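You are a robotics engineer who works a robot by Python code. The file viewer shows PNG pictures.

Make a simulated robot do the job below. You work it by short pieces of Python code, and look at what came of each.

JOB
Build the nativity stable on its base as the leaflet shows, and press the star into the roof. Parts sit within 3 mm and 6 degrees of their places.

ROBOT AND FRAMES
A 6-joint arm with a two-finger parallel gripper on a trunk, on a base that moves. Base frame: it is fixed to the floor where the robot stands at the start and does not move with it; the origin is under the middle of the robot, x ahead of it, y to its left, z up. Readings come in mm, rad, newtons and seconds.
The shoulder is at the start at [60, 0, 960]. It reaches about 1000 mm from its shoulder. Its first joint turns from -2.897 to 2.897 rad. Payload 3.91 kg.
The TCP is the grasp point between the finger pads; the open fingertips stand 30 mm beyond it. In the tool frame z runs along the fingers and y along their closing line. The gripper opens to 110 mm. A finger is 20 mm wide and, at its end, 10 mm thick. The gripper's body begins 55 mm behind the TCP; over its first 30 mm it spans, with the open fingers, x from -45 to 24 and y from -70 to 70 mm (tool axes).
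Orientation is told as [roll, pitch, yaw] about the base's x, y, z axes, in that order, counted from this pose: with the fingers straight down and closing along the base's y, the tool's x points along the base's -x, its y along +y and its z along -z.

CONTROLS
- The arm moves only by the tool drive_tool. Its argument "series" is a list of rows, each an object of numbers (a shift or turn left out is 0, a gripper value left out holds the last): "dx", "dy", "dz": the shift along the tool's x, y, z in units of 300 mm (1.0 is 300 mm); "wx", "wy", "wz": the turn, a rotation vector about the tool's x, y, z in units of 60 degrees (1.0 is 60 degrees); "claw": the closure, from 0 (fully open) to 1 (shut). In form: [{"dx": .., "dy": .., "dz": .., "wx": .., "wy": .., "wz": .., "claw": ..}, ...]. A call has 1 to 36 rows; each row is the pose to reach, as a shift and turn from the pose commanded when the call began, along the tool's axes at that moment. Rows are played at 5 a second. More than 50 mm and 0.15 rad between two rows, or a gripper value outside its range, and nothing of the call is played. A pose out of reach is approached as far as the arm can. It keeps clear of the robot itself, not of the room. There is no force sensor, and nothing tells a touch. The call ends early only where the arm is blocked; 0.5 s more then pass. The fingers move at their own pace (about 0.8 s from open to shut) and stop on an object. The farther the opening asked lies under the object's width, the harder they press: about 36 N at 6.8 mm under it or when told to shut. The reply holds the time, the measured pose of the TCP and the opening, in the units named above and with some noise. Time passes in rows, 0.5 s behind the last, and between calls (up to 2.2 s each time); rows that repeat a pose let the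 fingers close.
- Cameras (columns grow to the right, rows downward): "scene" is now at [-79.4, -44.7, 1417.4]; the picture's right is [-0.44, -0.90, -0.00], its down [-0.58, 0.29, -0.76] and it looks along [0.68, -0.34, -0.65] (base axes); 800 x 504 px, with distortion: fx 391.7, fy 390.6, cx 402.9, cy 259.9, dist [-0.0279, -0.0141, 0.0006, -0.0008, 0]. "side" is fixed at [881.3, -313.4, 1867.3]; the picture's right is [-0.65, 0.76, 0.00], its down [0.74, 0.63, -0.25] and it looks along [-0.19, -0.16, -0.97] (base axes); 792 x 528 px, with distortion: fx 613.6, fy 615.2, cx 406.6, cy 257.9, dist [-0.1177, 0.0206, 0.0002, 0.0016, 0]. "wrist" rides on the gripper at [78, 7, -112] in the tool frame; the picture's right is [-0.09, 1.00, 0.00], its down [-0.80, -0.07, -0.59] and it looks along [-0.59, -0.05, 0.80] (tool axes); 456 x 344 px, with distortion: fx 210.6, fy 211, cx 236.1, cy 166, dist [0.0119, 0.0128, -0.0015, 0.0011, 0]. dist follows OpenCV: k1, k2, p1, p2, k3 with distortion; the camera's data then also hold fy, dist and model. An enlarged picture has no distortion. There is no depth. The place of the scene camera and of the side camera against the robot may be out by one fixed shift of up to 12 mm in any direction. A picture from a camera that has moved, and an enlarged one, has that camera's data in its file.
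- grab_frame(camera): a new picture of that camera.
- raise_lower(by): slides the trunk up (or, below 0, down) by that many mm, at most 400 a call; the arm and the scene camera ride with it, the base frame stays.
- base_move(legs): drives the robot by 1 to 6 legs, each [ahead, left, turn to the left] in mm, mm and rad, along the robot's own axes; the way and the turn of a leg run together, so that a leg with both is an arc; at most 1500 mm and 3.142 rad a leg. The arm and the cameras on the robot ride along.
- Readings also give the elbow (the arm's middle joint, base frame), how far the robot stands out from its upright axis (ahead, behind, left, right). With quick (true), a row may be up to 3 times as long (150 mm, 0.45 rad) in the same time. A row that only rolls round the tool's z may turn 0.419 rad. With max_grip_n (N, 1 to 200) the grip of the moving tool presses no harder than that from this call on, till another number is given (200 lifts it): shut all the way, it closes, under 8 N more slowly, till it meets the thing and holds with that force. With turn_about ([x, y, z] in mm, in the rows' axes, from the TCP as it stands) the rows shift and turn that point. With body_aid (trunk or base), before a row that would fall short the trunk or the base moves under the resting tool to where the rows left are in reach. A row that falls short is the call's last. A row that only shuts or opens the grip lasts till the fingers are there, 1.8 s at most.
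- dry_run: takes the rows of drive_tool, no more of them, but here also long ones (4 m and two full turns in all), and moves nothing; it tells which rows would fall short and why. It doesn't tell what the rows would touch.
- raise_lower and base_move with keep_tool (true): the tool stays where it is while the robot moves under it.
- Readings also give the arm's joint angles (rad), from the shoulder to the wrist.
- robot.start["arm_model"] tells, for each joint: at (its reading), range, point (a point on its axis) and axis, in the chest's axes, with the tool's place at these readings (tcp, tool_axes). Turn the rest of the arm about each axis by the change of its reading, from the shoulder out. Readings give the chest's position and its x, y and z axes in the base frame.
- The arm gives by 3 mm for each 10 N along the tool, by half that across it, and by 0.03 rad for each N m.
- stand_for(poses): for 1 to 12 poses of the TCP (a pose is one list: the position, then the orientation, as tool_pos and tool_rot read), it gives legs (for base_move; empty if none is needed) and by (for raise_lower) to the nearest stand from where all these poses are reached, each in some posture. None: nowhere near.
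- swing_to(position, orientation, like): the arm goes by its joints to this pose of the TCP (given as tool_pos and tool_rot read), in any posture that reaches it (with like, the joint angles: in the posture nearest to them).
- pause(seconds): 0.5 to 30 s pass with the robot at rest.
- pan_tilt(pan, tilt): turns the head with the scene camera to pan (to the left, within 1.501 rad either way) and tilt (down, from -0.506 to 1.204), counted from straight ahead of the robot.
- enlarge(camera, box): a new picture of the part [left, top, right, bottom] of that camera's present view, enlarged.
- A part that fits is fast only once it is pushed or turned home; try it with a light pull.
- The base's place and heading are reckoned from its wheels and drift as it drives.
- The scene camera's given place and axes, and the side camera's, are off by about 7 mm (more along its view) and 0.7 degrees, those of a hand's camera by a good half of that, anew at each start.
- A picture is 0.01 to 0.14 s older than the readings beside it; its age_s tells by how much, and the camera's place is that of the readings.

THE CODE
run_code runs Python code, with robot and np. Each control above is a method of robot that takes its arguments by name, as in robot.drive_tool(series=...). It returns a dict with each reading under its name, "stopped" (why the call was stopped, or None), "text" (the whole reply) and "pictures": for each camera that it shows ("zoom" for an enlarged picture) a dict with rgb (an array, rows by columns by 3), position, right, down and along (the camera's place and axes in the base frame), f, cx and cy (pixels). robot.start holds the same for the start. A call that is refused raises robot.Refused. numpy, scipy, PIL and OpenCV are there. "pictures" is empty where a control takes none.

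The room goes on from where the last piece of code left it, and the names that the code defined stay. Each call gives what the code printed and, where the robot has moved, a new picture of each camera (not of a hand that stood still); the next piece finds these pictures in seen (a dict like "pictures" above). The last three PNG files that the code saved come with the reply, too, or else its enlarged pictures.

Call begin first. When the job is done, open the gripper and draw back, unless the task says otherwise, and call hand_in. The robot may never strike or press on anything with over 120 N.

Request:
begin()

```text
The code runs in /workdir/runs/start0.
t: 0.0
tool_pos: [458.8, -164.2, 1143.6]
tool_rot: [-0.001, 0.002, 0.001]
gripper_width: 109.6
joint angles: [0.239, 0.265, 0.0, 1.276, 0.0, 1.6, -0.239]
elbow: [126.5, -14.4, 1389.5]
trunk travel left (down, up): [-375.0, 165.0]
robot x, y, heading: [1.8, 0.7, 0.004]
stands out: [512.0, 280.0, 280.0, 280.0]
chest position: [0.1, -0.7, 959.6]
chest axes: [[1.0, 0.0, -0.0006], [0.0, 1.0, 0.0004], [0.0006, -0.0004, 1.0]]
head pan, tilt: [-0.457, 0.707]
at 0 s; pictures: scene, wrist, side
```

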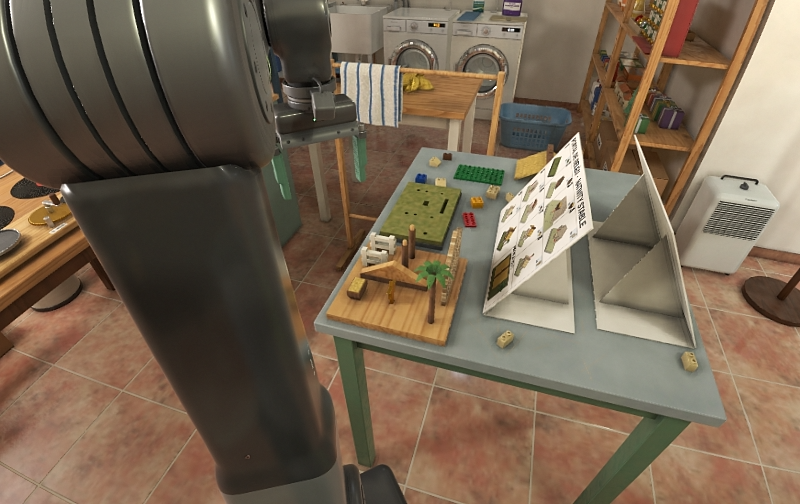

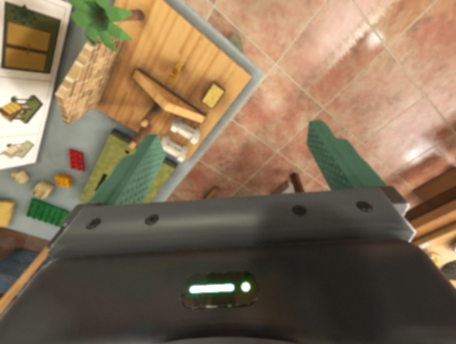

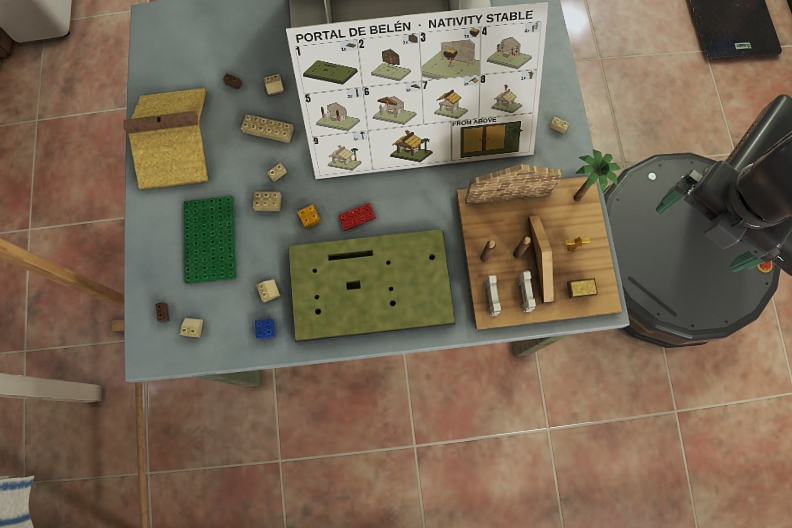

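```python
import time
from PIL import Image
print(robot.start.keys())
print(robot.start['arm_model'])
for k,v in robot.start['pictures'].items():
    print(k,{a:b for a,b in v.items() if a!='rgb'})
r=robot.enlarge(camera='side',box=[280,0,560,187])
print(r['text'])
print({a:b for a,b in r['pictures']['zoom'].items() if a!='rgb'}, r['pictures']['zoom']['rgb'].shape)
r=robot.enlarge(camera='side',box=[440,140,650,340])
r=robot.enlarge(camera='side',box=[275,210,470,350])
```

```text
dict_keys(['stopped', 'text', 't', 'tool_pos', 'tool_rot', 'gripper_width', 'joint angles', 'elbow', 'trunk travel left (down, up)', 'robot x, y, heading', 'stands out', 'chest position', 'chest axes', 'head pan, tilt', 'pictures', 'arm_model'])
{'at': [0.23963, 0.26546, 0.0, 1.27601, 0.0, 1.60012, -0.23981], 'range': [[-2.86234, 2.86234], [-1.46608, 2.05949], [0.0, 0.0], [0.03491, 2.6529], [-2.86234, 2.86234], [-2.00713, 2.00713], [-3.00197, 3.00197]], 'point': [[59.5, 0.3, -179.8], [59.4, 0.4, 0.2], [92.2, -7.6, 124.7], [121.9, -14.8, 428.2], [235.2, -42.5, 381.7], [457.5, -163.9, 389.1], [457.5, -163.9, 319.1]], 'axis': [[0.0006, -0.0004, -1.0], [0.2374, 0.9714, -0.0002], [0.0, 0.0, 0.0], [0.2374, 0.9714, -0.0002], [0.971, -0.2373, 0.03], [0.2374, 0.9714, -0.0002], [0.0007, -0.0004, -1.0]], 'slides': [False, False, False, False, False, False, False], 'tcp': [457.6, -163.9, 184.1], 'tool_axes': [[-1.0, -0.0002, -0.0007], [-0.0002, 1.0, -0.0004], [0.0007, -0.0004, -1.0]]}
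scene {'position': array([ -79.4,  -44.7, 1417.4]), 'right': array([-4.419e-01, -8.971e-01, -1.000e-04]), 'down': array([-0.5834,  0.2874, -0.7596]), 'along': array([ 0.6814, -0.3356, -0.6504]), 'f': 391.7, 'cx': 402.9, 'cy': 259.9, 'fy': 390.6, 'dist': array([-0.0279, -0.0141,  0.0006, -0.0008,  0.    ]), 'model': 'radial', 'age_s': 0.051}
wrist {'position': array([ 380.8, -158.4, 1254.1]), 'right': array([0.0874, 0.9961, 0.0011]), 'down': array([ 0.8013, -0.0711,  0.594 ]), 'along': array([ 0.5919, -0.051 , -0.8044]), 'f': 210.6, 'cx': 236.1, 'cy': 166.0, 'fy': 211.0, 'dist': array([ 0.0119,  0.0128, -0.0015,  0.0011,  0.    ]), 'model': 'radial', 'age_s': 0.049}
side {'position': array([ 881.3, -313.4, 1867.3]), 'right': array([-0.649 ,  0.7608,  0.    ]), 'down': array([ 0.7365,  0.6283, -0.2505]), 'along': array([-0.1906, -0.1626, -0.9681]), 'f': 613.6, 'cx': 406.6, 'cy': 257.9, 'fy': 615.2, 'dist': array([-0.1177,  0.0206,  0.0002,  0.0016,  0.    ]), 'model': 'radial', 'age_s': 0.038}
2.70 times; it has an f, cx and cy of its own
{'position': array([ 881.3, -313.4, 1867.3]), 'right': array([-0.649 ,  0.7608,  0.    ]), 'down': array([ 0.7365,  0.6283, -0.2505]), 'along': array([-0.1906, -0.1626, -0.9681]), 'f': 1659.0, 'cx': 359.3, 'cy': 715.1, 'age_s': 0.038} (524, 792, 3)
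at 0 s; pictures: 002_zoom.png, 003_zoom.png, 004_zoom.png
```

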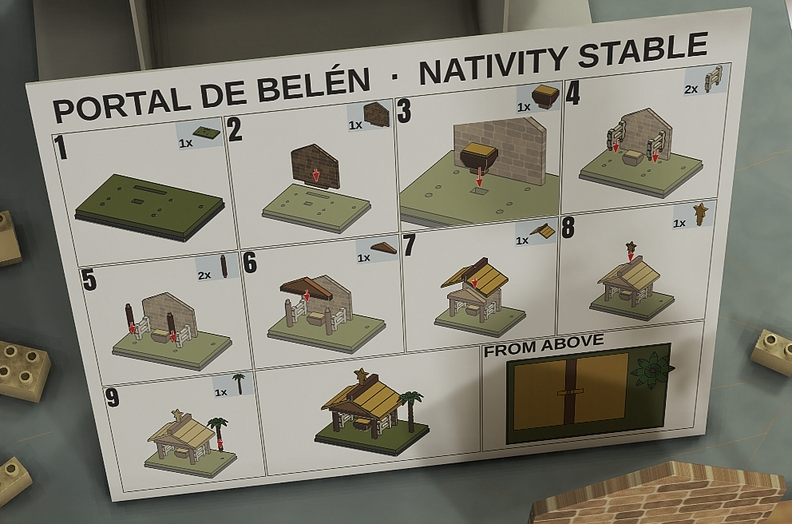

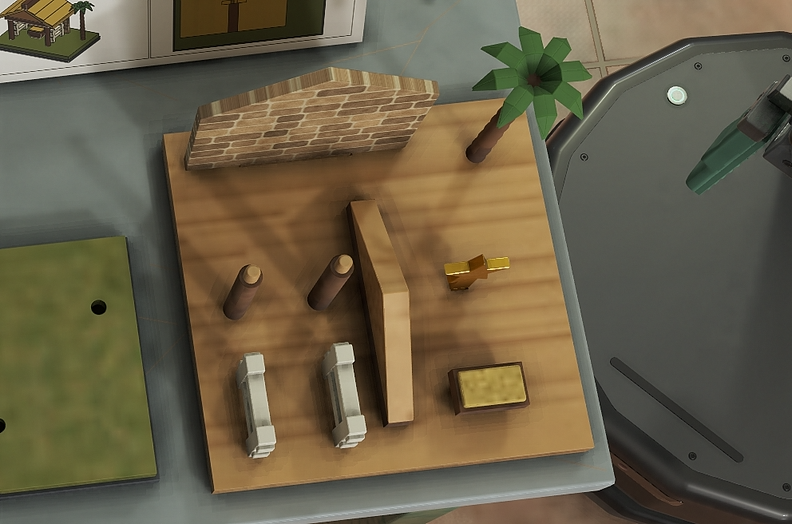

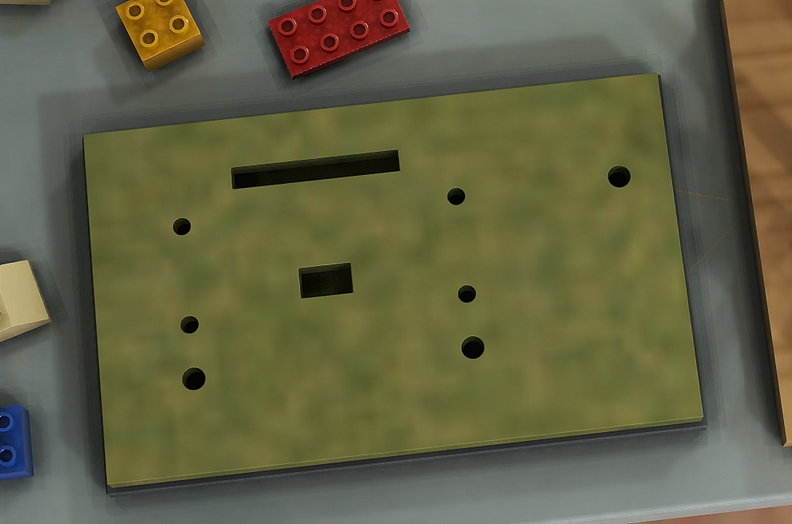

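```python
r=robot.enlarge(camera='side',box=[292,28,424,116])
r=robot.enlarge(camera='side',box=[415,18,547,106])
r=robot.enlarge(camera='side',box=[298,85,430,173])
```

```text
at 0 s; pictures: 005_zoom.png, 006_zoom.png, 007_zoom.png
```

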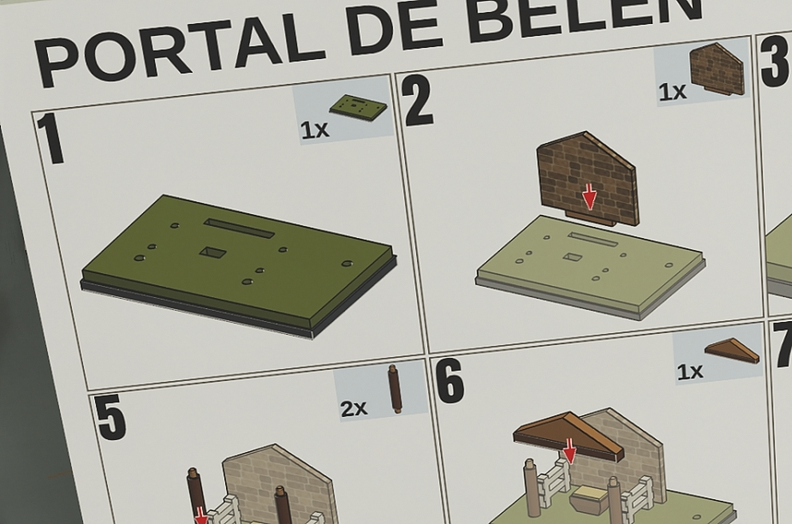

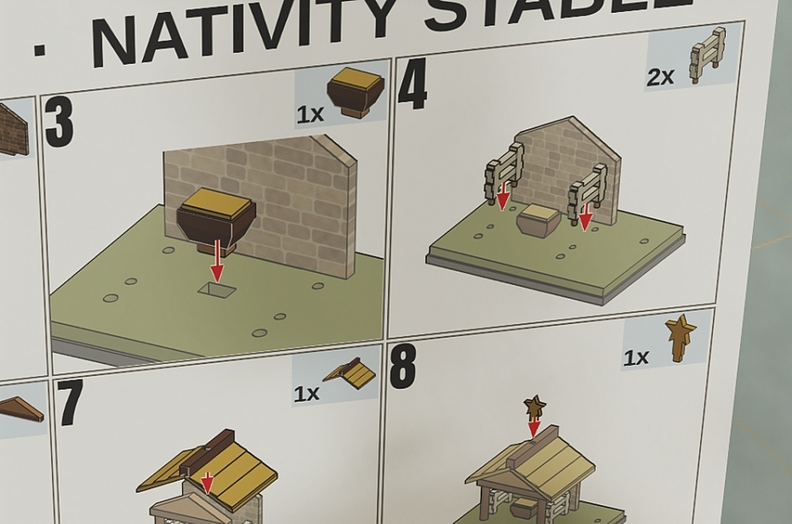

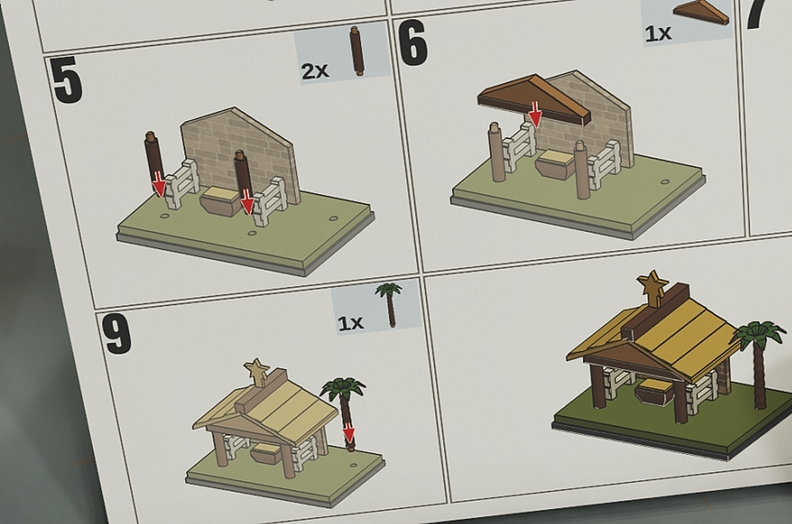

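```python
r=robot.enlarge(camera='side',box=[415,75,547,163])
r=robot.enlarge(camera='side',box=[90,80,260,195])
r=robot.enlarge(camera='scene',box=[320,205,510,345])
```

```text
at 0 s; pictures: 008_zoom.png, 009_zoom.png, 010_zoom.png
```

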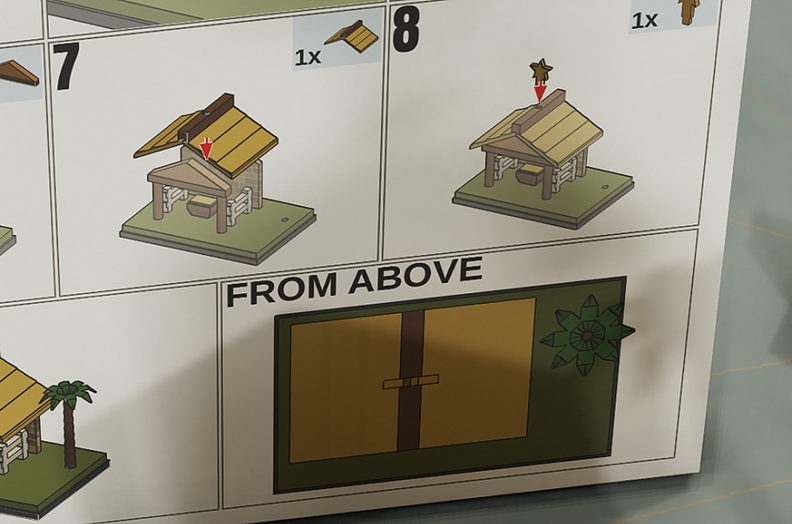

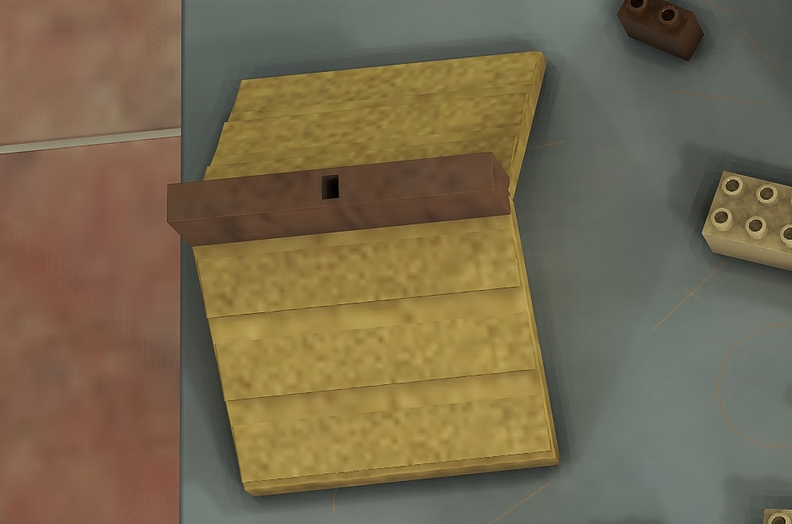

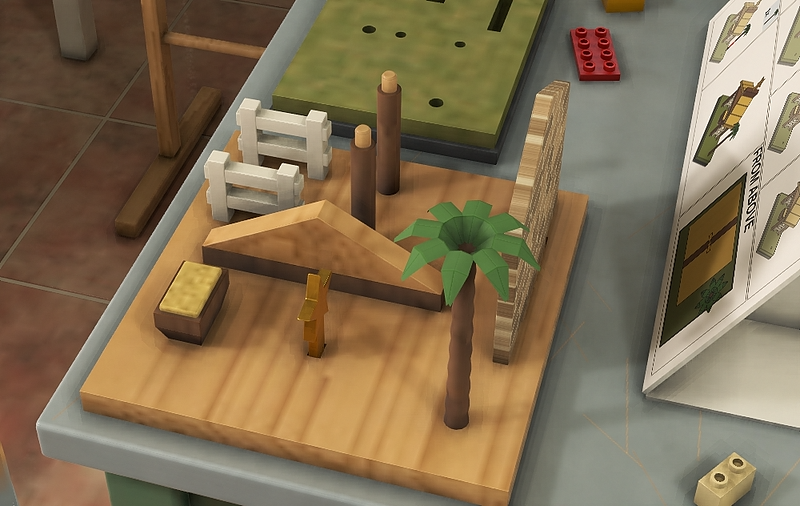

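```python
import cv2, json, pickle
from scipy.spatial.transform import Rotation as Rot
from scipy.optimize import least_squares
np.set_printoptions(precision=2, suppress=True, linewidth=160)
def camR(c):
    M=np.array([c['right'],c['down'],c['along']],float)
    u,s,vt=np.linalg.svd(M); return u@vt
def camK(c):
    return np.array([[c['f'],0,c['cx']],[0,c.get('fy',c['f']),c['cy']],[0,0,1.]])
def camD(c):
    return np.array(c.get('dist',np.zeros(5)),float)
def ray(c,uv):
    p=cv2.undistortPointsIter(np.array([[uv]],float),camK(c),camD(c),None,None,(3,50,1e-9))[0,0]
    d=camR(c).T@np.array([p[0],p[1],1.]); return np.array(c['position'],float), d/np.linalg.norm(d)
def proj(c,P):
    P=np.atleast_2d(np.array(P,float))
    Q=(P-np.array(c['position']))@camR(c).T
    uv,_=cv2.projectPoints(Q,np.zeros(3),np.zeros(3),camK(c),camD(c))
    return uv[:,0,:]
def onz(c,uv,z):
    o,d=ray(c,uv); return o+d*(z-o[2])/d[2]
def tri(obs):
    A=np.zeros((3,3));b=np.zeros(3);rs=[]
    for c,uv in obs:
        o,d=ray(c,uv);M=np.eye(3)-np.outer(d,d);A+=M;b+=M@o;rs.append((o,M))
    P=np.linalg.solve(A,b)
    return P,[round(float(np.linalg.norm(M@(P-o))),1) for o,M in rs]
S0=robot.start['pictures']
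sc,sd,wr=S0['scene'],S0['side'],S0['wrist']
for n,a,b in [('table corner near',(316,322),(628,326)),('table far corner',(423,148),(128,381)),('tray corner',(327,315),(621,313)),('tray c2',(446,343),(597,174)),('palm hole base',(431,322),(576,200)),('base corner',(380,234),(454,322)),('palm hole',(425,235),(432,257)),('roof',(548,146),(125,125))]:
    print(n,tri([(sc,a),(sd,b)]))
import os; print(os.listdir('.'))
```

```text
table corner near (array([ 499.32, -114.32,  769.86]), [6.7, 6.7])
table far corner (array([1166.87, -739.49,  765.44]), [5.1, 5.1])
tray corner (array([ 493.84, -140.08,  785.21]), [5.9, 5.9])
tray c2 (array([ 310.44, -327.81,  795.58]), [2.6, 2.6])
palm hole base (array([ 375.45, -329.22,  788.78]), [4.3, 4.3])
base corner (array([ 702.45, -357.92,  789.08]), [3.3, 3.3])
palm hole (array([ 638.39, -461.36,  794.73]), [1.8, 1.8])
roof (array([  830.7 , -1047.92,   853.35]), [3.3, 3.3])
['now.json', '.link', '.new', '.mark', '.shown', 'printed.txt', 'pics']
at 0 s; pictures: none, as the robot has not moved
```

```python
O0=np.array([499,-114.]); U0=np.array([0.73,-0.683]); V0=np.array([-0.683,-0.73])
def uv0(P): 
    d=np.array(P[:2])-O0; return np.array([d@U0,d@V0,P[2]])
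for n,p,z in [('other table',(85,235),750),('other table',(0,330),750),('other table leg',(110,300),0),('rack foot',(345,265),0),('rack foot',(375,230),0),('green thing',(290,240),0),('table leg',(362,465),0),('round foot',(60,305),0)]:
    P=onz(sc,p,z);print(n,P,uv0(P))
for n,p,z in [('rack foot',(142,385),0),('rack foot',(142,525),0),('rack top',(0,245),1000),('table leg',(535,350),0),('table leg',(240,383),0),('roof',(165,135),800),('roof',(200,120),850),('base',(290,245),795),('base',(295,338),795),('base',(443,230),795),('base',(454,322),795),('leaflet',(315,178),765),('leaflet',(535,154),765)]:
    P=onz(sd,p,z);print(n,P,uv0(P))
ims=[]
for pan,tilt in [(0.7,0.8),(-1.2,0.8),(1.45,0.8)]:
    r=robot.pan_tilt(pan=pan,tilt=tilt)
    c=r['pictures'].get('scene') or robot.grab_frame(camera='scene')['pictures']['scene']
    print(c['position'],c['along'],r['head pan, tilt'])
    Image.fromarray(c['rgb']).save(f'look_{len(ims)}.png'); ims.append(c)
```

```text
other table [1129.47  390.75  750.  ] [ 115.5  -799.08  750.  ]
other table [804.15 536.93 750.  ] [-221.82 -683.6   750.  ]
other table leg [1780.67  690.68    0.  ] [  386.02 -1462.8      0.  ]
rack foot [1507.3  -472.35    0.  ] [ 980.81 -427.07    0.  ]
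rack foot [1733.81 -747.66    0.  ] [1334.2 -380.8    0. ]
green thing [1864.83 -256.19    0.  ] [1094.17 -829.06    0.  ]
table leg [ 484.83 -164.77    0.  ] [24.34 46.74  0.  ]
round foot [1856.24  928.74    0.  ] [  278.59 -1688.19     0.  ]
rack foot [1346.44 -984.43    0.  ] [1213.13   56.62    0.  ]
rack foot [1638.03 -694.98    0.  ] [1228.3  -353.84    0.  ]
rack top [1105.47 -953.98 1000.  ] [1016.43  198.96 1000.  ]
table leg [ 479.84 -141.9     0.  ] [ 5.07 33.45  0.  ]
table leg [1138.17 -757.81    0.  ] [906.31  33.43   0.  ]
roof [  789.03 -1010.38   800.  ] [823.95 456.27 800.  ]
roof [ 729.52 -948.08  850.  ] [737.96 451.43 850.  ]
base [ 789.82 -671.08  795.  ] [592.79 208.04 795.  ]
base [ 907.84 -548.64  795.  ] [595.32  38.05 795.  ]
base [ 587.07 -476.98  795.  ] [312.2  204.83 795.  ]
base [ 704.51 -354.56  795.  ] [314.32  35.25 795.  ]
leaflet [ 658.2  -736.25  765.  ] [541.21 345.51 765.  ]
leaflet [ 341.97 -443.44  765.  ] [110.38 347.74 765.  ]
[ -96.5   60.5 1408.6] [ 0.53  0.45 -0.72] [0.698, 0.798]
[-134.8  -88.9 1408.6] [ 0.25 -0.65 -0.72] [-1.199, 0.798]
[-157.7   93.6 1408.5] [ 0.08  0.69 -0.72] [1.449, 0.799]
at 7 s; pictures: scene, wrist, side, look_0.png, look_1.png, look_2.png
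```

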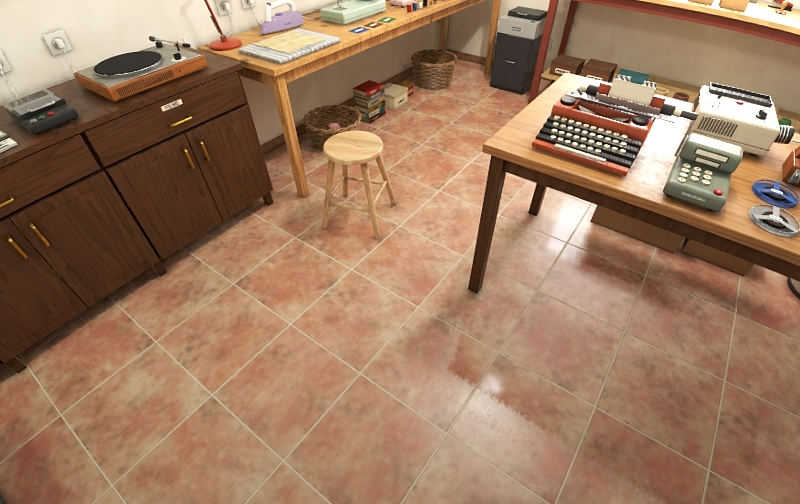

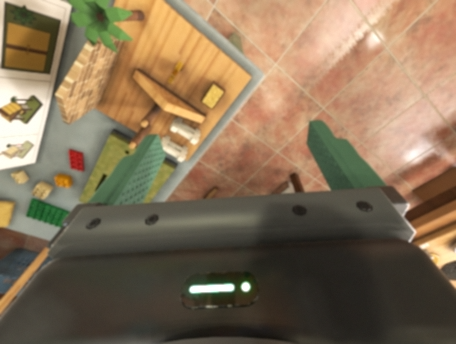

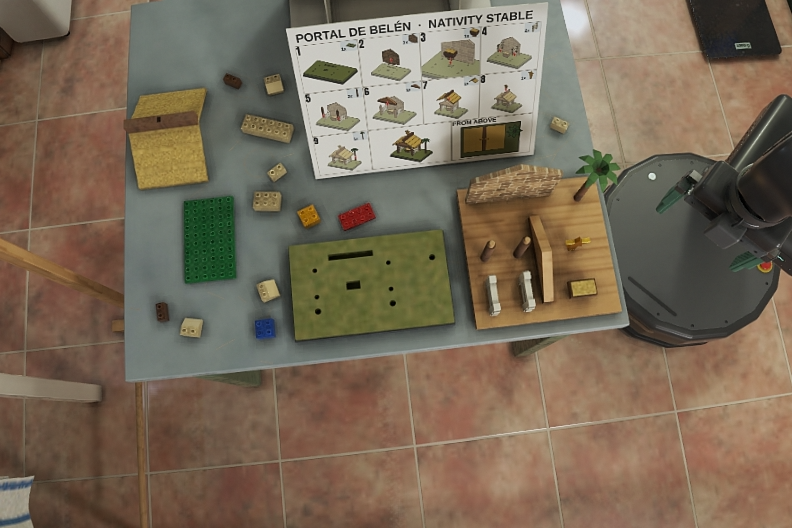

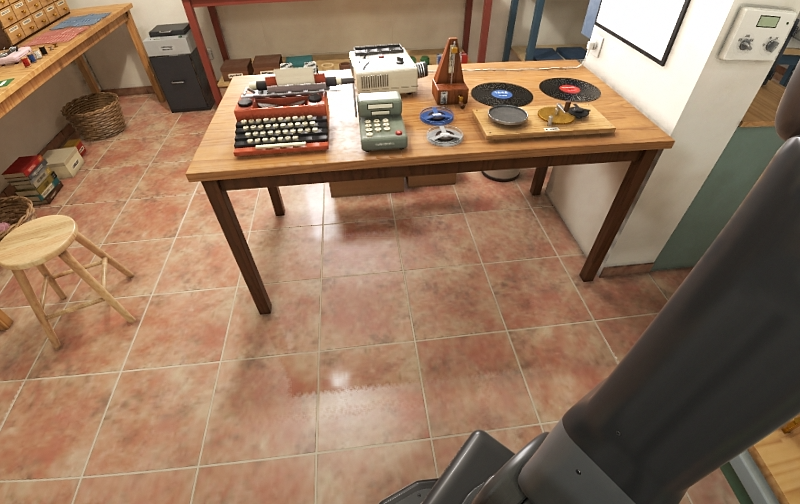

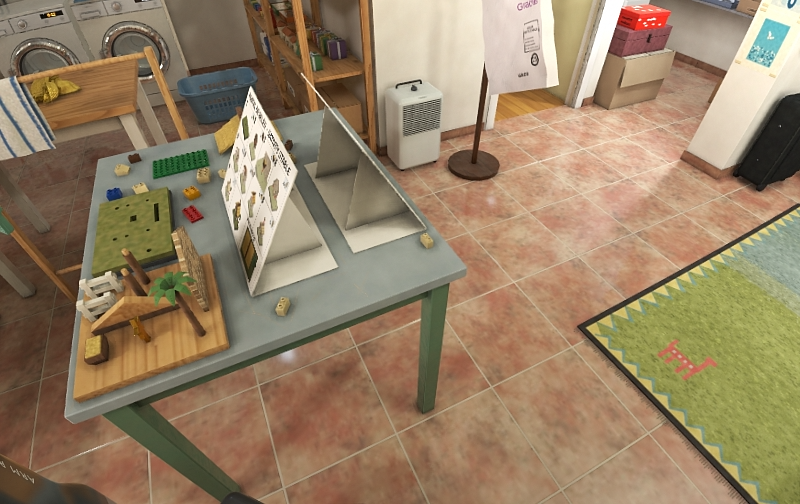

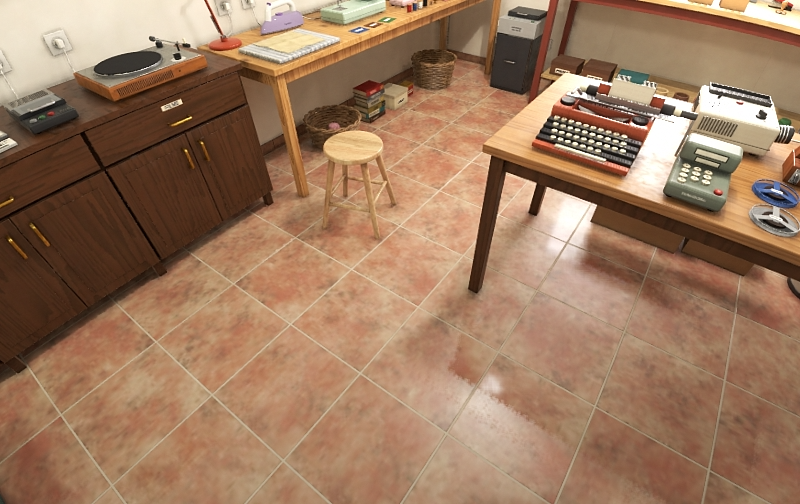

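```python
c=ims[0]
for n,p,z in [('leg',(265,312),0),('leg',(587,280),0),('corner',(187,176),750),('corner',(674,141),750),('wall',(605,278),0),('wall',(690,268),0)]:
    P=onz(c,p,z);print(n,P,uv0(P))
print(tri([(ims[0],(187,176)),(ims[2],(483,148))]))
r=robot.pan_tilt(pan=0.35,tilt=0.75)
```

```text
leg [ 311.05 1206.3     0.  ] [-1038.97  -835.44     0.  ]
leg [1421.51  177.24    0.  ] [ 474.51 -842.68    0.  ]
corner [ 248.95 1200.5   750.  ] [-1080.34  -788.8    750.  ]
corner [1438.17  125.79  750.  ] [ 521.82 -816.5   750.  ]
wall [1491.08  114.13    0.  ] [ 568.41 -844.13    0.  ]
wall [1839.89 -198.69    0.  ] [1036.69 -854.      0.  ]
(array([ 296.59, 1357.65,  659.46]), [0.2, 0.2])
at 9 s; pictures: scene, wrist, side
```

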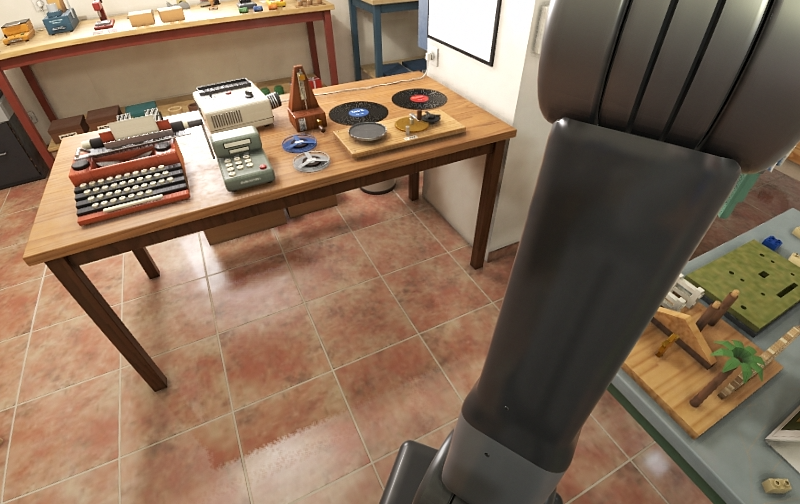

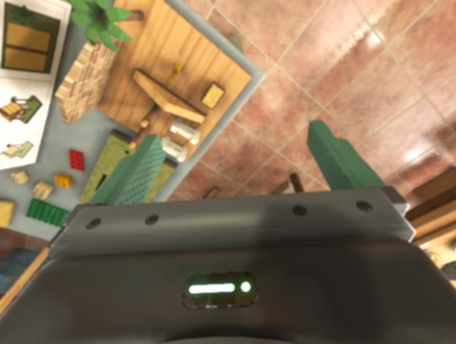

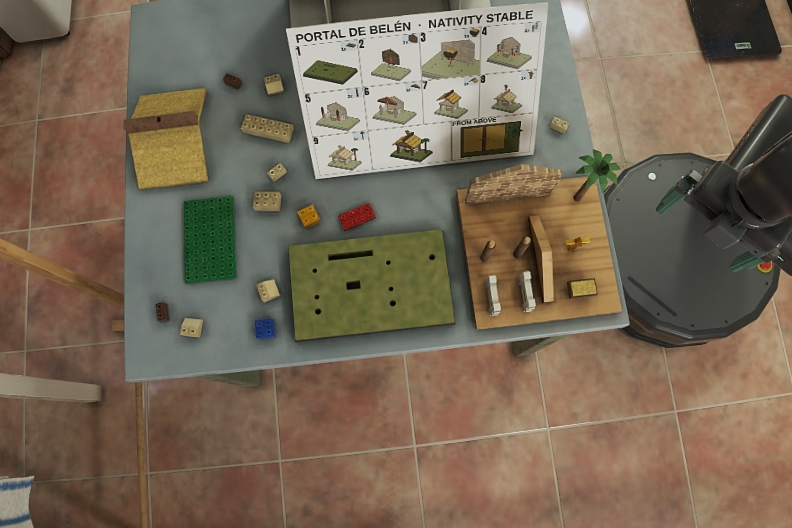

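```python
r=robot.pan_tilt(pan=-0.55,tilt=0.8)
c=robot.grab_frame(camera='scene')['pictures']['scene']
Z0={}
def zoom_at(cam,P,half,c=None):
    if c is None: c=robot.grab_frame(camera=cam)['pictures'][cam]
    H,W=c['rgb'].shape[:2]
    u,v=proj(c,P)[0]; hw=half; hh=half*H/W
    u=min(max(u,hw),W-hw); v=min(max(v,hh),H-hh)
    return robot.enlarge(camera=cam,box=[int(round(u-hw)),int(round(v-hh)),int(round(u+hw)),int(round(v+hh))])['pictures']['zoom']
def P0(u,v,z): return np.array([*(O0+U0*u+V0*v),z])
Z0['a']=zoom_at('scene',P0(170,90,820),67,c)
Z0['b']=zoom_at('scene',P0(130,230,850),75,c)
Z0['c']=zoom_at('scene',P0(450,120,800),67,c)
r=robot.base_move(legs=[[415,444,0],[0,0,-0.752]])
print(r['text'])
```

```text
t: 15.4
tool_pos: [649.5, 7.6, 1144.0]
tool_rot: [0.001, -0.001, -0.753]
gripper_width: 109.6
joint angles: [0.241, 0.265, 0.0, 1.276, 0.002, 1.6, -0.241]
elbow: [509.3, 350.7, 1388.7]
trunk travel left (down, up): [-375.0, 165.0]
robot x, y, heading: [427.6, 442.0, -0.748]
stands out: [511.0, 280.0, 280.0, 280.0]
chest position: [428.1, 443.1, 960.4]
chest axes: [[0.7289, -0.6846, -0.0005], [0.6846, 0.7289, 0.0005], [0.0, -0.0007, 1.0]]
head pan, tilt: [-0.552, 0.799]
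at 15 s; pictures: scene, wrist, side, 022_zoom.png, 023_zoom.png, 024_zoom.png
```

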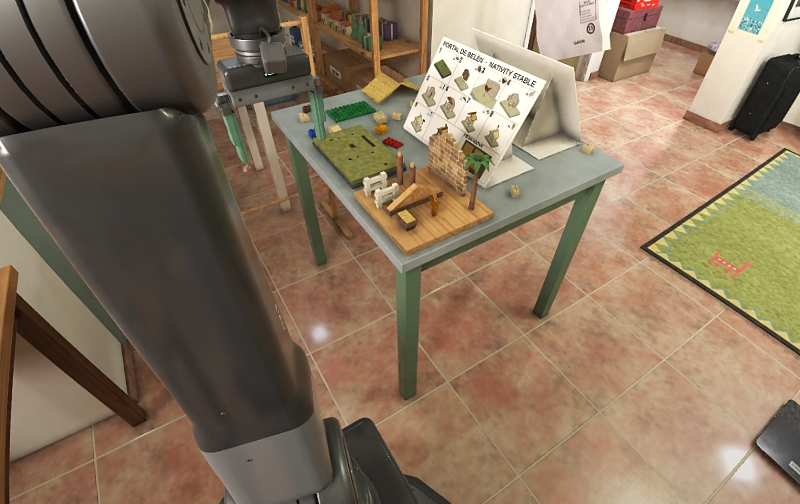

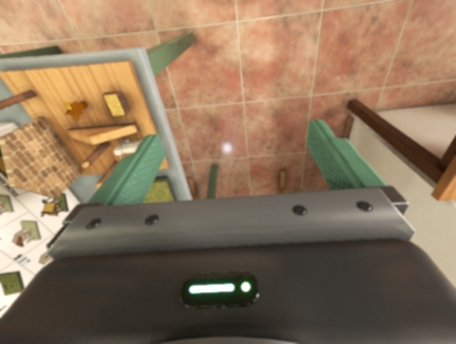

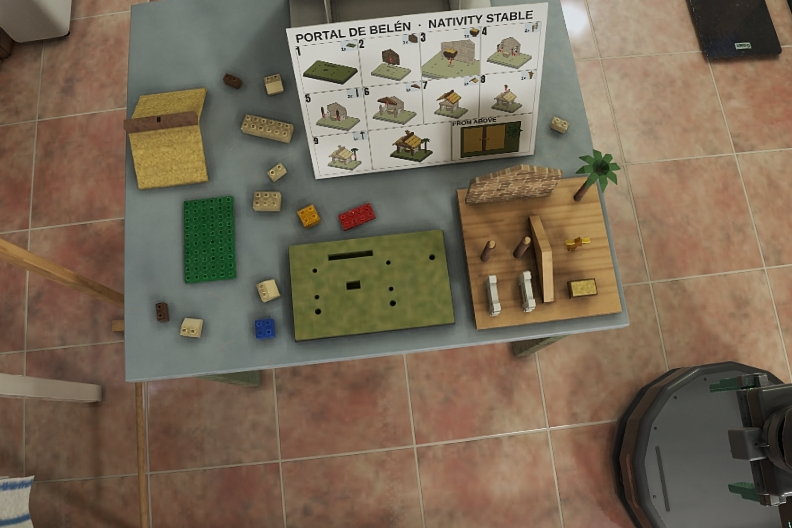

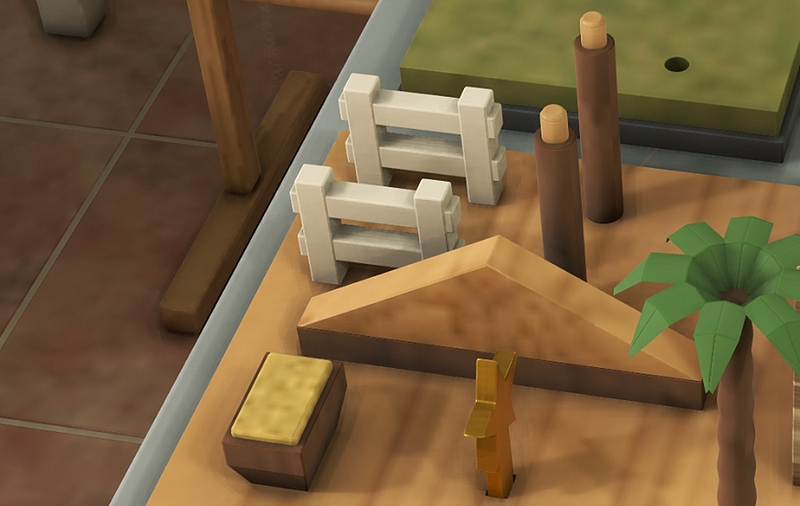

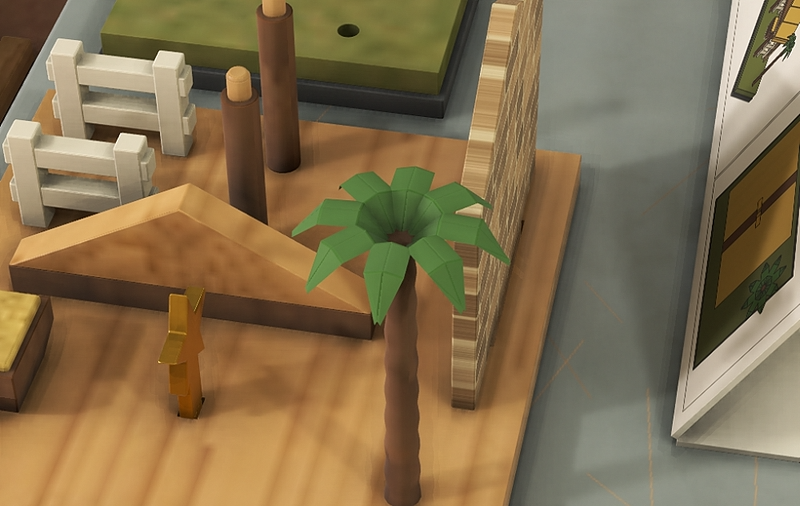

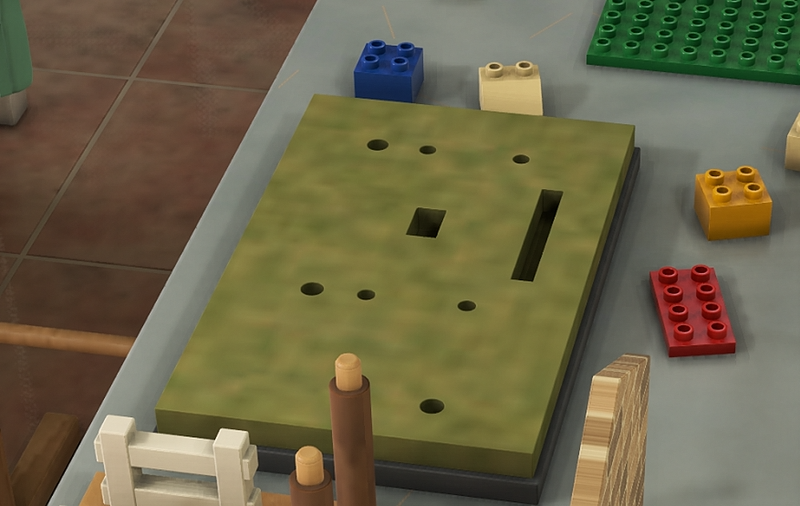

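```python
r=robot.base_move(legs=[[750,-15,0]])
print(r['text'])
r=robot.pan_tilt(pan=-1.15,tilt=0.85)
```

```text
t: 19.5
tool_pos: [1177.8, -502.9, 1142.9]
tool_rot: [-0.002, 0.001, -0.749]
gripper_width: 109.6
joint angles: [0.239, 0.265, 0.0, 1.276, 0.0, 1.6, -0.239]
elbow: [1035.1, -163.6, 1387.8]
trunk travel left (down, up): [-375.0, 165.0]
robot x, y, heading: [954.3, -67.0, -0.747]
stands out: [511.0, 280.0, 280.0, 280.0]
chest position: [953.7, -71.3, 960.4]
chest axes: [[0.7321, -0.6812, -0.0003], [0.6812, 0.7321, 0.0004], [0.0, -0.0005, 1.0]]
head pan, tilt: [-0.552, 0.799]
at 21 s; pictures: scene, wrist, side
```

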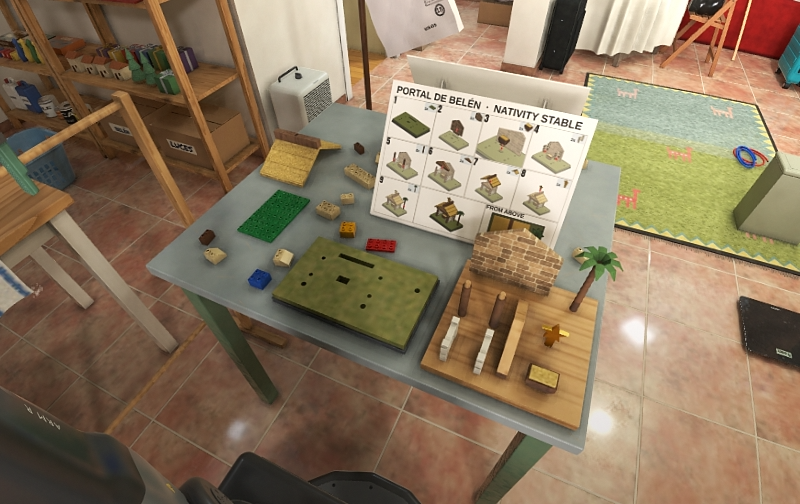

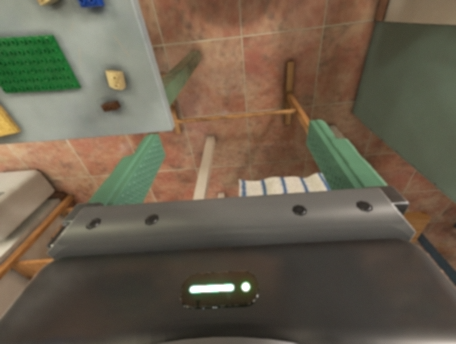

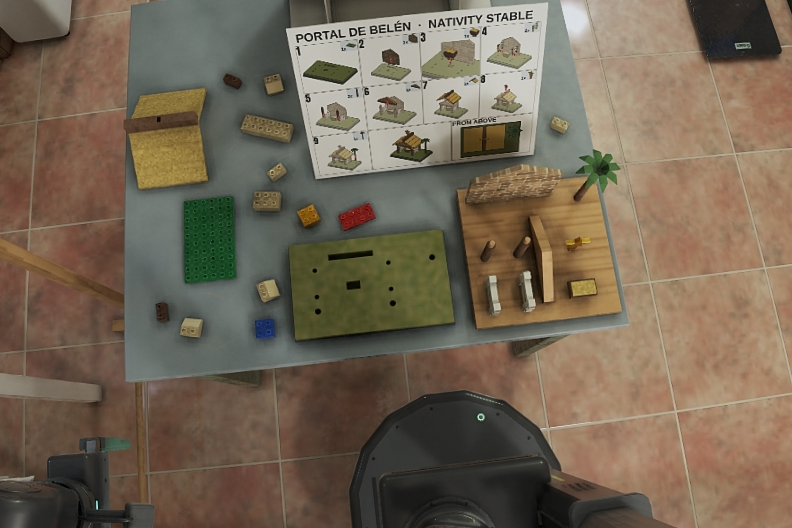

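```python
R0=np.diag([-1.,1,-1])
def rpy2R(e): return Rot.from_euler('xyz',e).as_matrix()@R0
def R2rpy(R): return Rot.from_matrix(R@R0).as_euler('xyz')
L=[];t0=time.time()
for i in range(8):
    r=robot.pause(seconds=0.5); L.append(list(r['tool_pos'])+list(np.array(r['tool_rot'])*1000)+list(r['chest position'])+list(np.array(r['joint angles'])*1000))
print(np.array(L)); print(time.time()-t0)
t0=time.time()
for i in range(5):
    r=robot.grab_frame(camera='wrist'); c=r['pictures']['wrist']; print(c['position'],c['along']*1000, r.get('tool_pos'))
for i in range(3):
    r=robot.enlarge(camera='wrist',box=[100,50,176,107]); c=r['pictures']['zoom']; print(c['position'],c['along']*1000,c['f'],c['cx'],c['cy'],c['rgb'].shape)
for i in range(3):
    r=robot.grab_frame(camera='scene'); c=r['pictures']['scene']; print(c['position'],c['along']*1000)
print(time.time()-t0, r.keys())
```

```text
[[1178.2 -503.2 1142.6   -2.     2.  -749.   953.9  -71.4  960.4  239.   265.     0.  1276.     0.  1600.  -239. ]
 [1178.2 -503.2 1142.6   -2.     2.  -749.   953.9  -71.4  960.4  239.   265.     0.  1276.     0.  1600.  -239. ]
 [1178.2 -503.2 1142.6   -2.     2.  -749.   953.9  -71.4  960.4  239.   265.     0.  1276.     0.  1600.  -239. ]
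 [1178.2 -503.2 1142.6   -2.     2.  -749.   953.9  -71.4  960.4  239.   265.     0.  1276.     0.  1600.  -239. ]
 [1178.2 -503.2 1142.6   -2.     2.  -749.   953.9  -71.4  960.4  239.   265.     0.  1276.     0.  1600.  -239. ]
 [1178.2 -503.2 1142.6   -2.     2.  -749.   953.9  -71.4  960.4  239.   265.     0.  1276.     0.  1600.  -239. ]
 [1178.2 -503.2 1142.6   -2.     2.  -749.   953.9  -71.4  960.4  239.   265.     0.  1276.     0.  1600.  -239. ]
 [1178.2 -503.2 1142.6   -2.     2.  -749.   953.9  -71.4  960.4  239.   265.     0.  1276.     0.  1600.  -239. ]]
1.8249008655548096
[1124.8 -444.9 1254.9] [ 396.6 -440.7 -805.3] None
[1124.8 -444.9 1254.9] [ 396.6 -440.7 -805.3] None
[1124.8 -444.9 1254.9] [ 396.6 -440.7 -805.3] None
[1124.8 -444.9 1254.9] [ 396.6 -440.7 -805.3] None
[1124.8 -444.9 1254.9] [ 396.6 -440.7 -805.3] None
[1124.8 -444.9 1254.9] [ 396.6 -440.7 -805.3] 1275.5 818.1 697.4 (347, 456, 3)
[1124.8 -444.9 1254.9] [ 396.6 -440.7 -805.3] 1275.5 818.1 697.4 (347, 456, 3)
[1124.8 -444.9 1254.9] [ 396.6 -440.7 -805.3] 1275.5 818.1 697.4 (347, 456, 3)
[ 800.2  -41.9 1403.7] [-212.2 -624.1 -752. ]
[ 800.2  -41.9 1403.7] [-212.2 -624.1 -752. ]
[ 800.2  -41.9 1403.7] [-212.2 -624.1 -752. ]
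5.570752143859863 dict_keys(['stopped', 'text', 'taken', 'pictures'])
at 25 s; pictures: scene, wrist, side, 043_zoom.png, 044_zoom.png, 045_zoom.png
```

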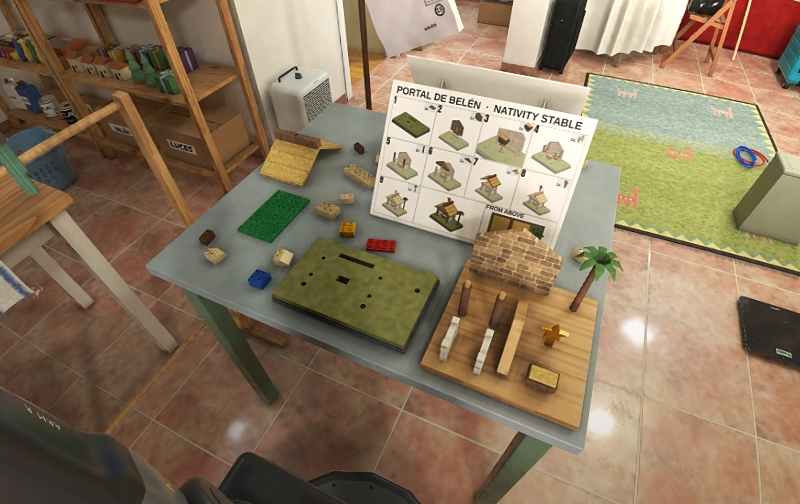

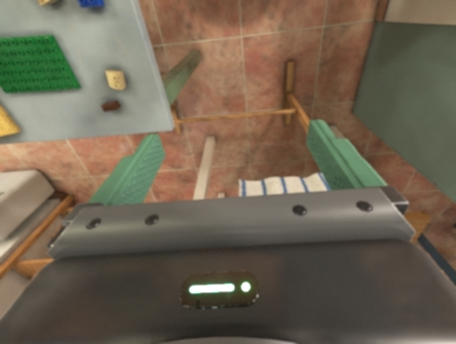

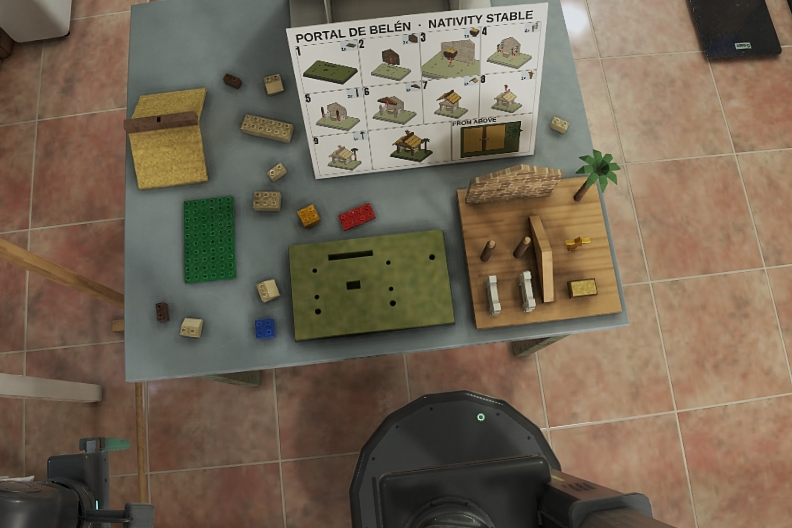

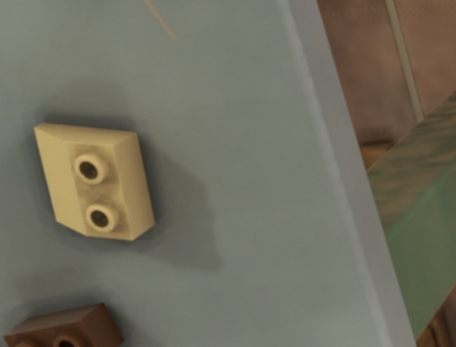

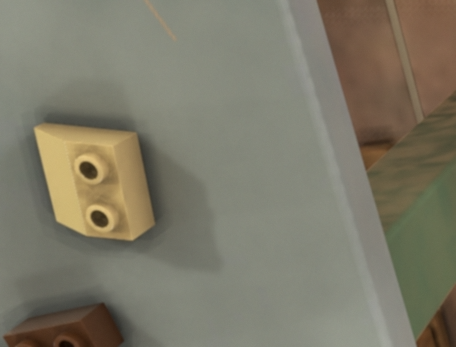

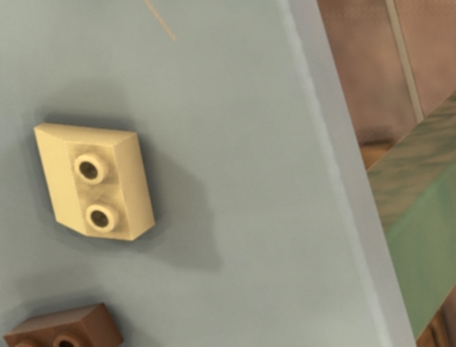

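```python
TH=np.radians(137.0); WO=np.array([748.,-511,0]); WR=Rot.from_euler('z',TH).as_matrix()
def w2b(p): return WO+WR@np.array(p,float)
def b2w(p): return WR.T@(np.array(p,float)-WO)
def Rz(d): return Rot.from_euler('z',d,degrees=True).as_matrix()
def Rx(d): return Rot.from_euler('x',d,degrees=True).as_matrix()
def Ry(d): return Rot.from_euler('y',d,degrees=True).as_matrix()
def RW(yaw,tilt=0):  # tilt>0: hand leans toward its camera side
    return Rz(yaw)@Ry(-tilt)@R0
ST={'p':None,'R':None,'claw':0.0,'last':None}
def meas(r=None):
    r=r or ST['last']; return b2w(r['tool_pos']), WR.T@rpy2R(r['tool_rot'])
def report(r,tag=''):
    ST['last']=r
    p,R=meas(r)
    e=Rot.from_matrix(R@ST['R'].T).as_rotvec()*1000
    print(tag,'cmd',ST['p'],'err',p-ST['p'],'rot err mrad',e.round(1),'w',r['gripper_width'],'chestz',r['chest position'][2],'stop',r['stopped'])
def swing(p,R,like=None):
    kw={} if like is None else {'like':like}
    r=robot.swing_to(position=list(map(float,w2b(p))),orientation=list(map(float,R2rpy(WR@R))),**kw)
    ST['p']=np.array(p,float);ST['R']=R.copy();report(r,'swing');return r
def mkrow(p,R,claw,p0=None,Rr=None):
    p0=ST['p'] if p0 is None else p0; Rr=ST['R'] if Rr is None else Rr
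    d=Rr.T@(np.array(p)-p0)/300; w=Rot.from_matrix(Rr.T@R).as_rotvec()/np.radians(60)
    return dict(dx=float(d[0]),dy=float(d[1]),dz=float(d[2]),wx=float(w[0]),wy=float(w[1]),wz=float(w[2]),claw=float(claw))
def play(poses,quiet=False,**kw):
    # poses: list of (p,R,claw)
    for i in range(0,len(poses),36):
        ch=poses[i:i+36]
        r=robot.drive_tool(series=[mkrow(*q) for q in ch],**kw)
        ST['p']=np.array(ch[-1][0],float);ST['R']=ch[-1][1].copy();ST['claw']=ch[-1][2];ST['last']=r
        if r['stopped']:
            print(r['text']); report(r,'STOPPED'); raise RuntimeError('stopped')
    if not quiet: report(r)
    return r
def interp(p0,Ra,p1,Rb,step,rstep,claw,ease=True):
    w=Rot.from_matrix(Rb@Ra.T).as_rotvec()
    n=max(np.linalg.norm(p1-p0)/step,np.linalg.norm(w)/rstep)
    n=int(np.ceil(max(n*(1.5 if ease else 1),1)))
    out=[]
    for i in range(1,n+1):
        s=i/n
        if ease: s=s*s*(3-2*s)
        out.append((p0+(p1-p0)*s,Rot.from_rotvec(w*s).as_matrix()@Ra,claw))
    return out
def go(p=None,R=None,claw=None,step=30,rstep=0.12,hold=1,d=None,quiet=False,**kw):
    p=ST['p'].copy() if p is None else np.array(p,float)
    if d is not None: p=p+np.array(d,float)
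    R=ST['R'] if R is None else R
    claw=ST['claw'] if claw is None else claw
    ps=interp(ST['p'],ST['R'],p,R,step,rstep,claw)
    ps+= [ps[-1]]*hold
    return play(ps,quiet=quiet,**kw)
def cw(c):  # camera into the work frame
    d=dict(c); d['position']=b2w(c['position'])
    for k in('right','down','along'): d[k]=WR.T@np.array(c[k])
    return d
r=swing([-20,-80,1200],RW(120))
print(r['text'])
r=robot.raise_lower(by=-200); print(r['text'])
r=robot.pan_tilt(pan=-1.1,tilt=0.62)
```

```text
swing cmd [ -20.  -80. 1200.] err [-0.39  0.69  0.2 ] rot err mrad [-5.5  1.5  2.7] w 109.6 chestz 960.8 stop None
t: 28.1
tool_pos: [817.0, -466.9, 1200.2]
tool_rot: [0.004, 0.004, -1.795]
gripper_width: 109.6
joint angles: [1.127, 0.183, 0.0, 1.211, 0.003, 1.749, -0.08]
elbow: [987.5, -138.1, 1390.9]
trunk travel left (down, up): [-375.0, 165.0]
robot x, y, heading: [954.3, -66.9, -0.747]
stands out: [280.0, 280.0, 280.0, 432.0]
chest position: [952.0, -70.9, 960.8]
chest axes: [[0.7321, -0.6812, 0.0002], [0.6812, 0.7321, 0.0009], [-0.0008, -0.0005, 1.0]]
head pan, tilt: [-1.148, 0.85]
t: 31.1
tool_pos: [817.0, -466.0, 999.8]
tool_rot: [0.004, 0.004, -1.797]
gripper_width: 109.6
joint angles: [1.127, 0.185, 0.0, 1.213, 0.003, 1.747, -0.08]
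elbow: [990.1, -137.5, 1193.5]
trunk travel left (down, up): [-175.0, 365.0]
robot x, y, heading: [954.3, -66.9, -0.747]
stands out: [280.0, 280.0, 280.0, 432.0]
chest position: [952.8, -71.2, 761.7]
chest axes: [[0.7321, -0.6812, 0.0002], [0.6812, 0.7321, 0.0009], [-0.0008, -0.0006, 1.0]]
head pan, tilt: [-1.148, 0.85]
at 32 s; pictures: scene, wrist, side
```

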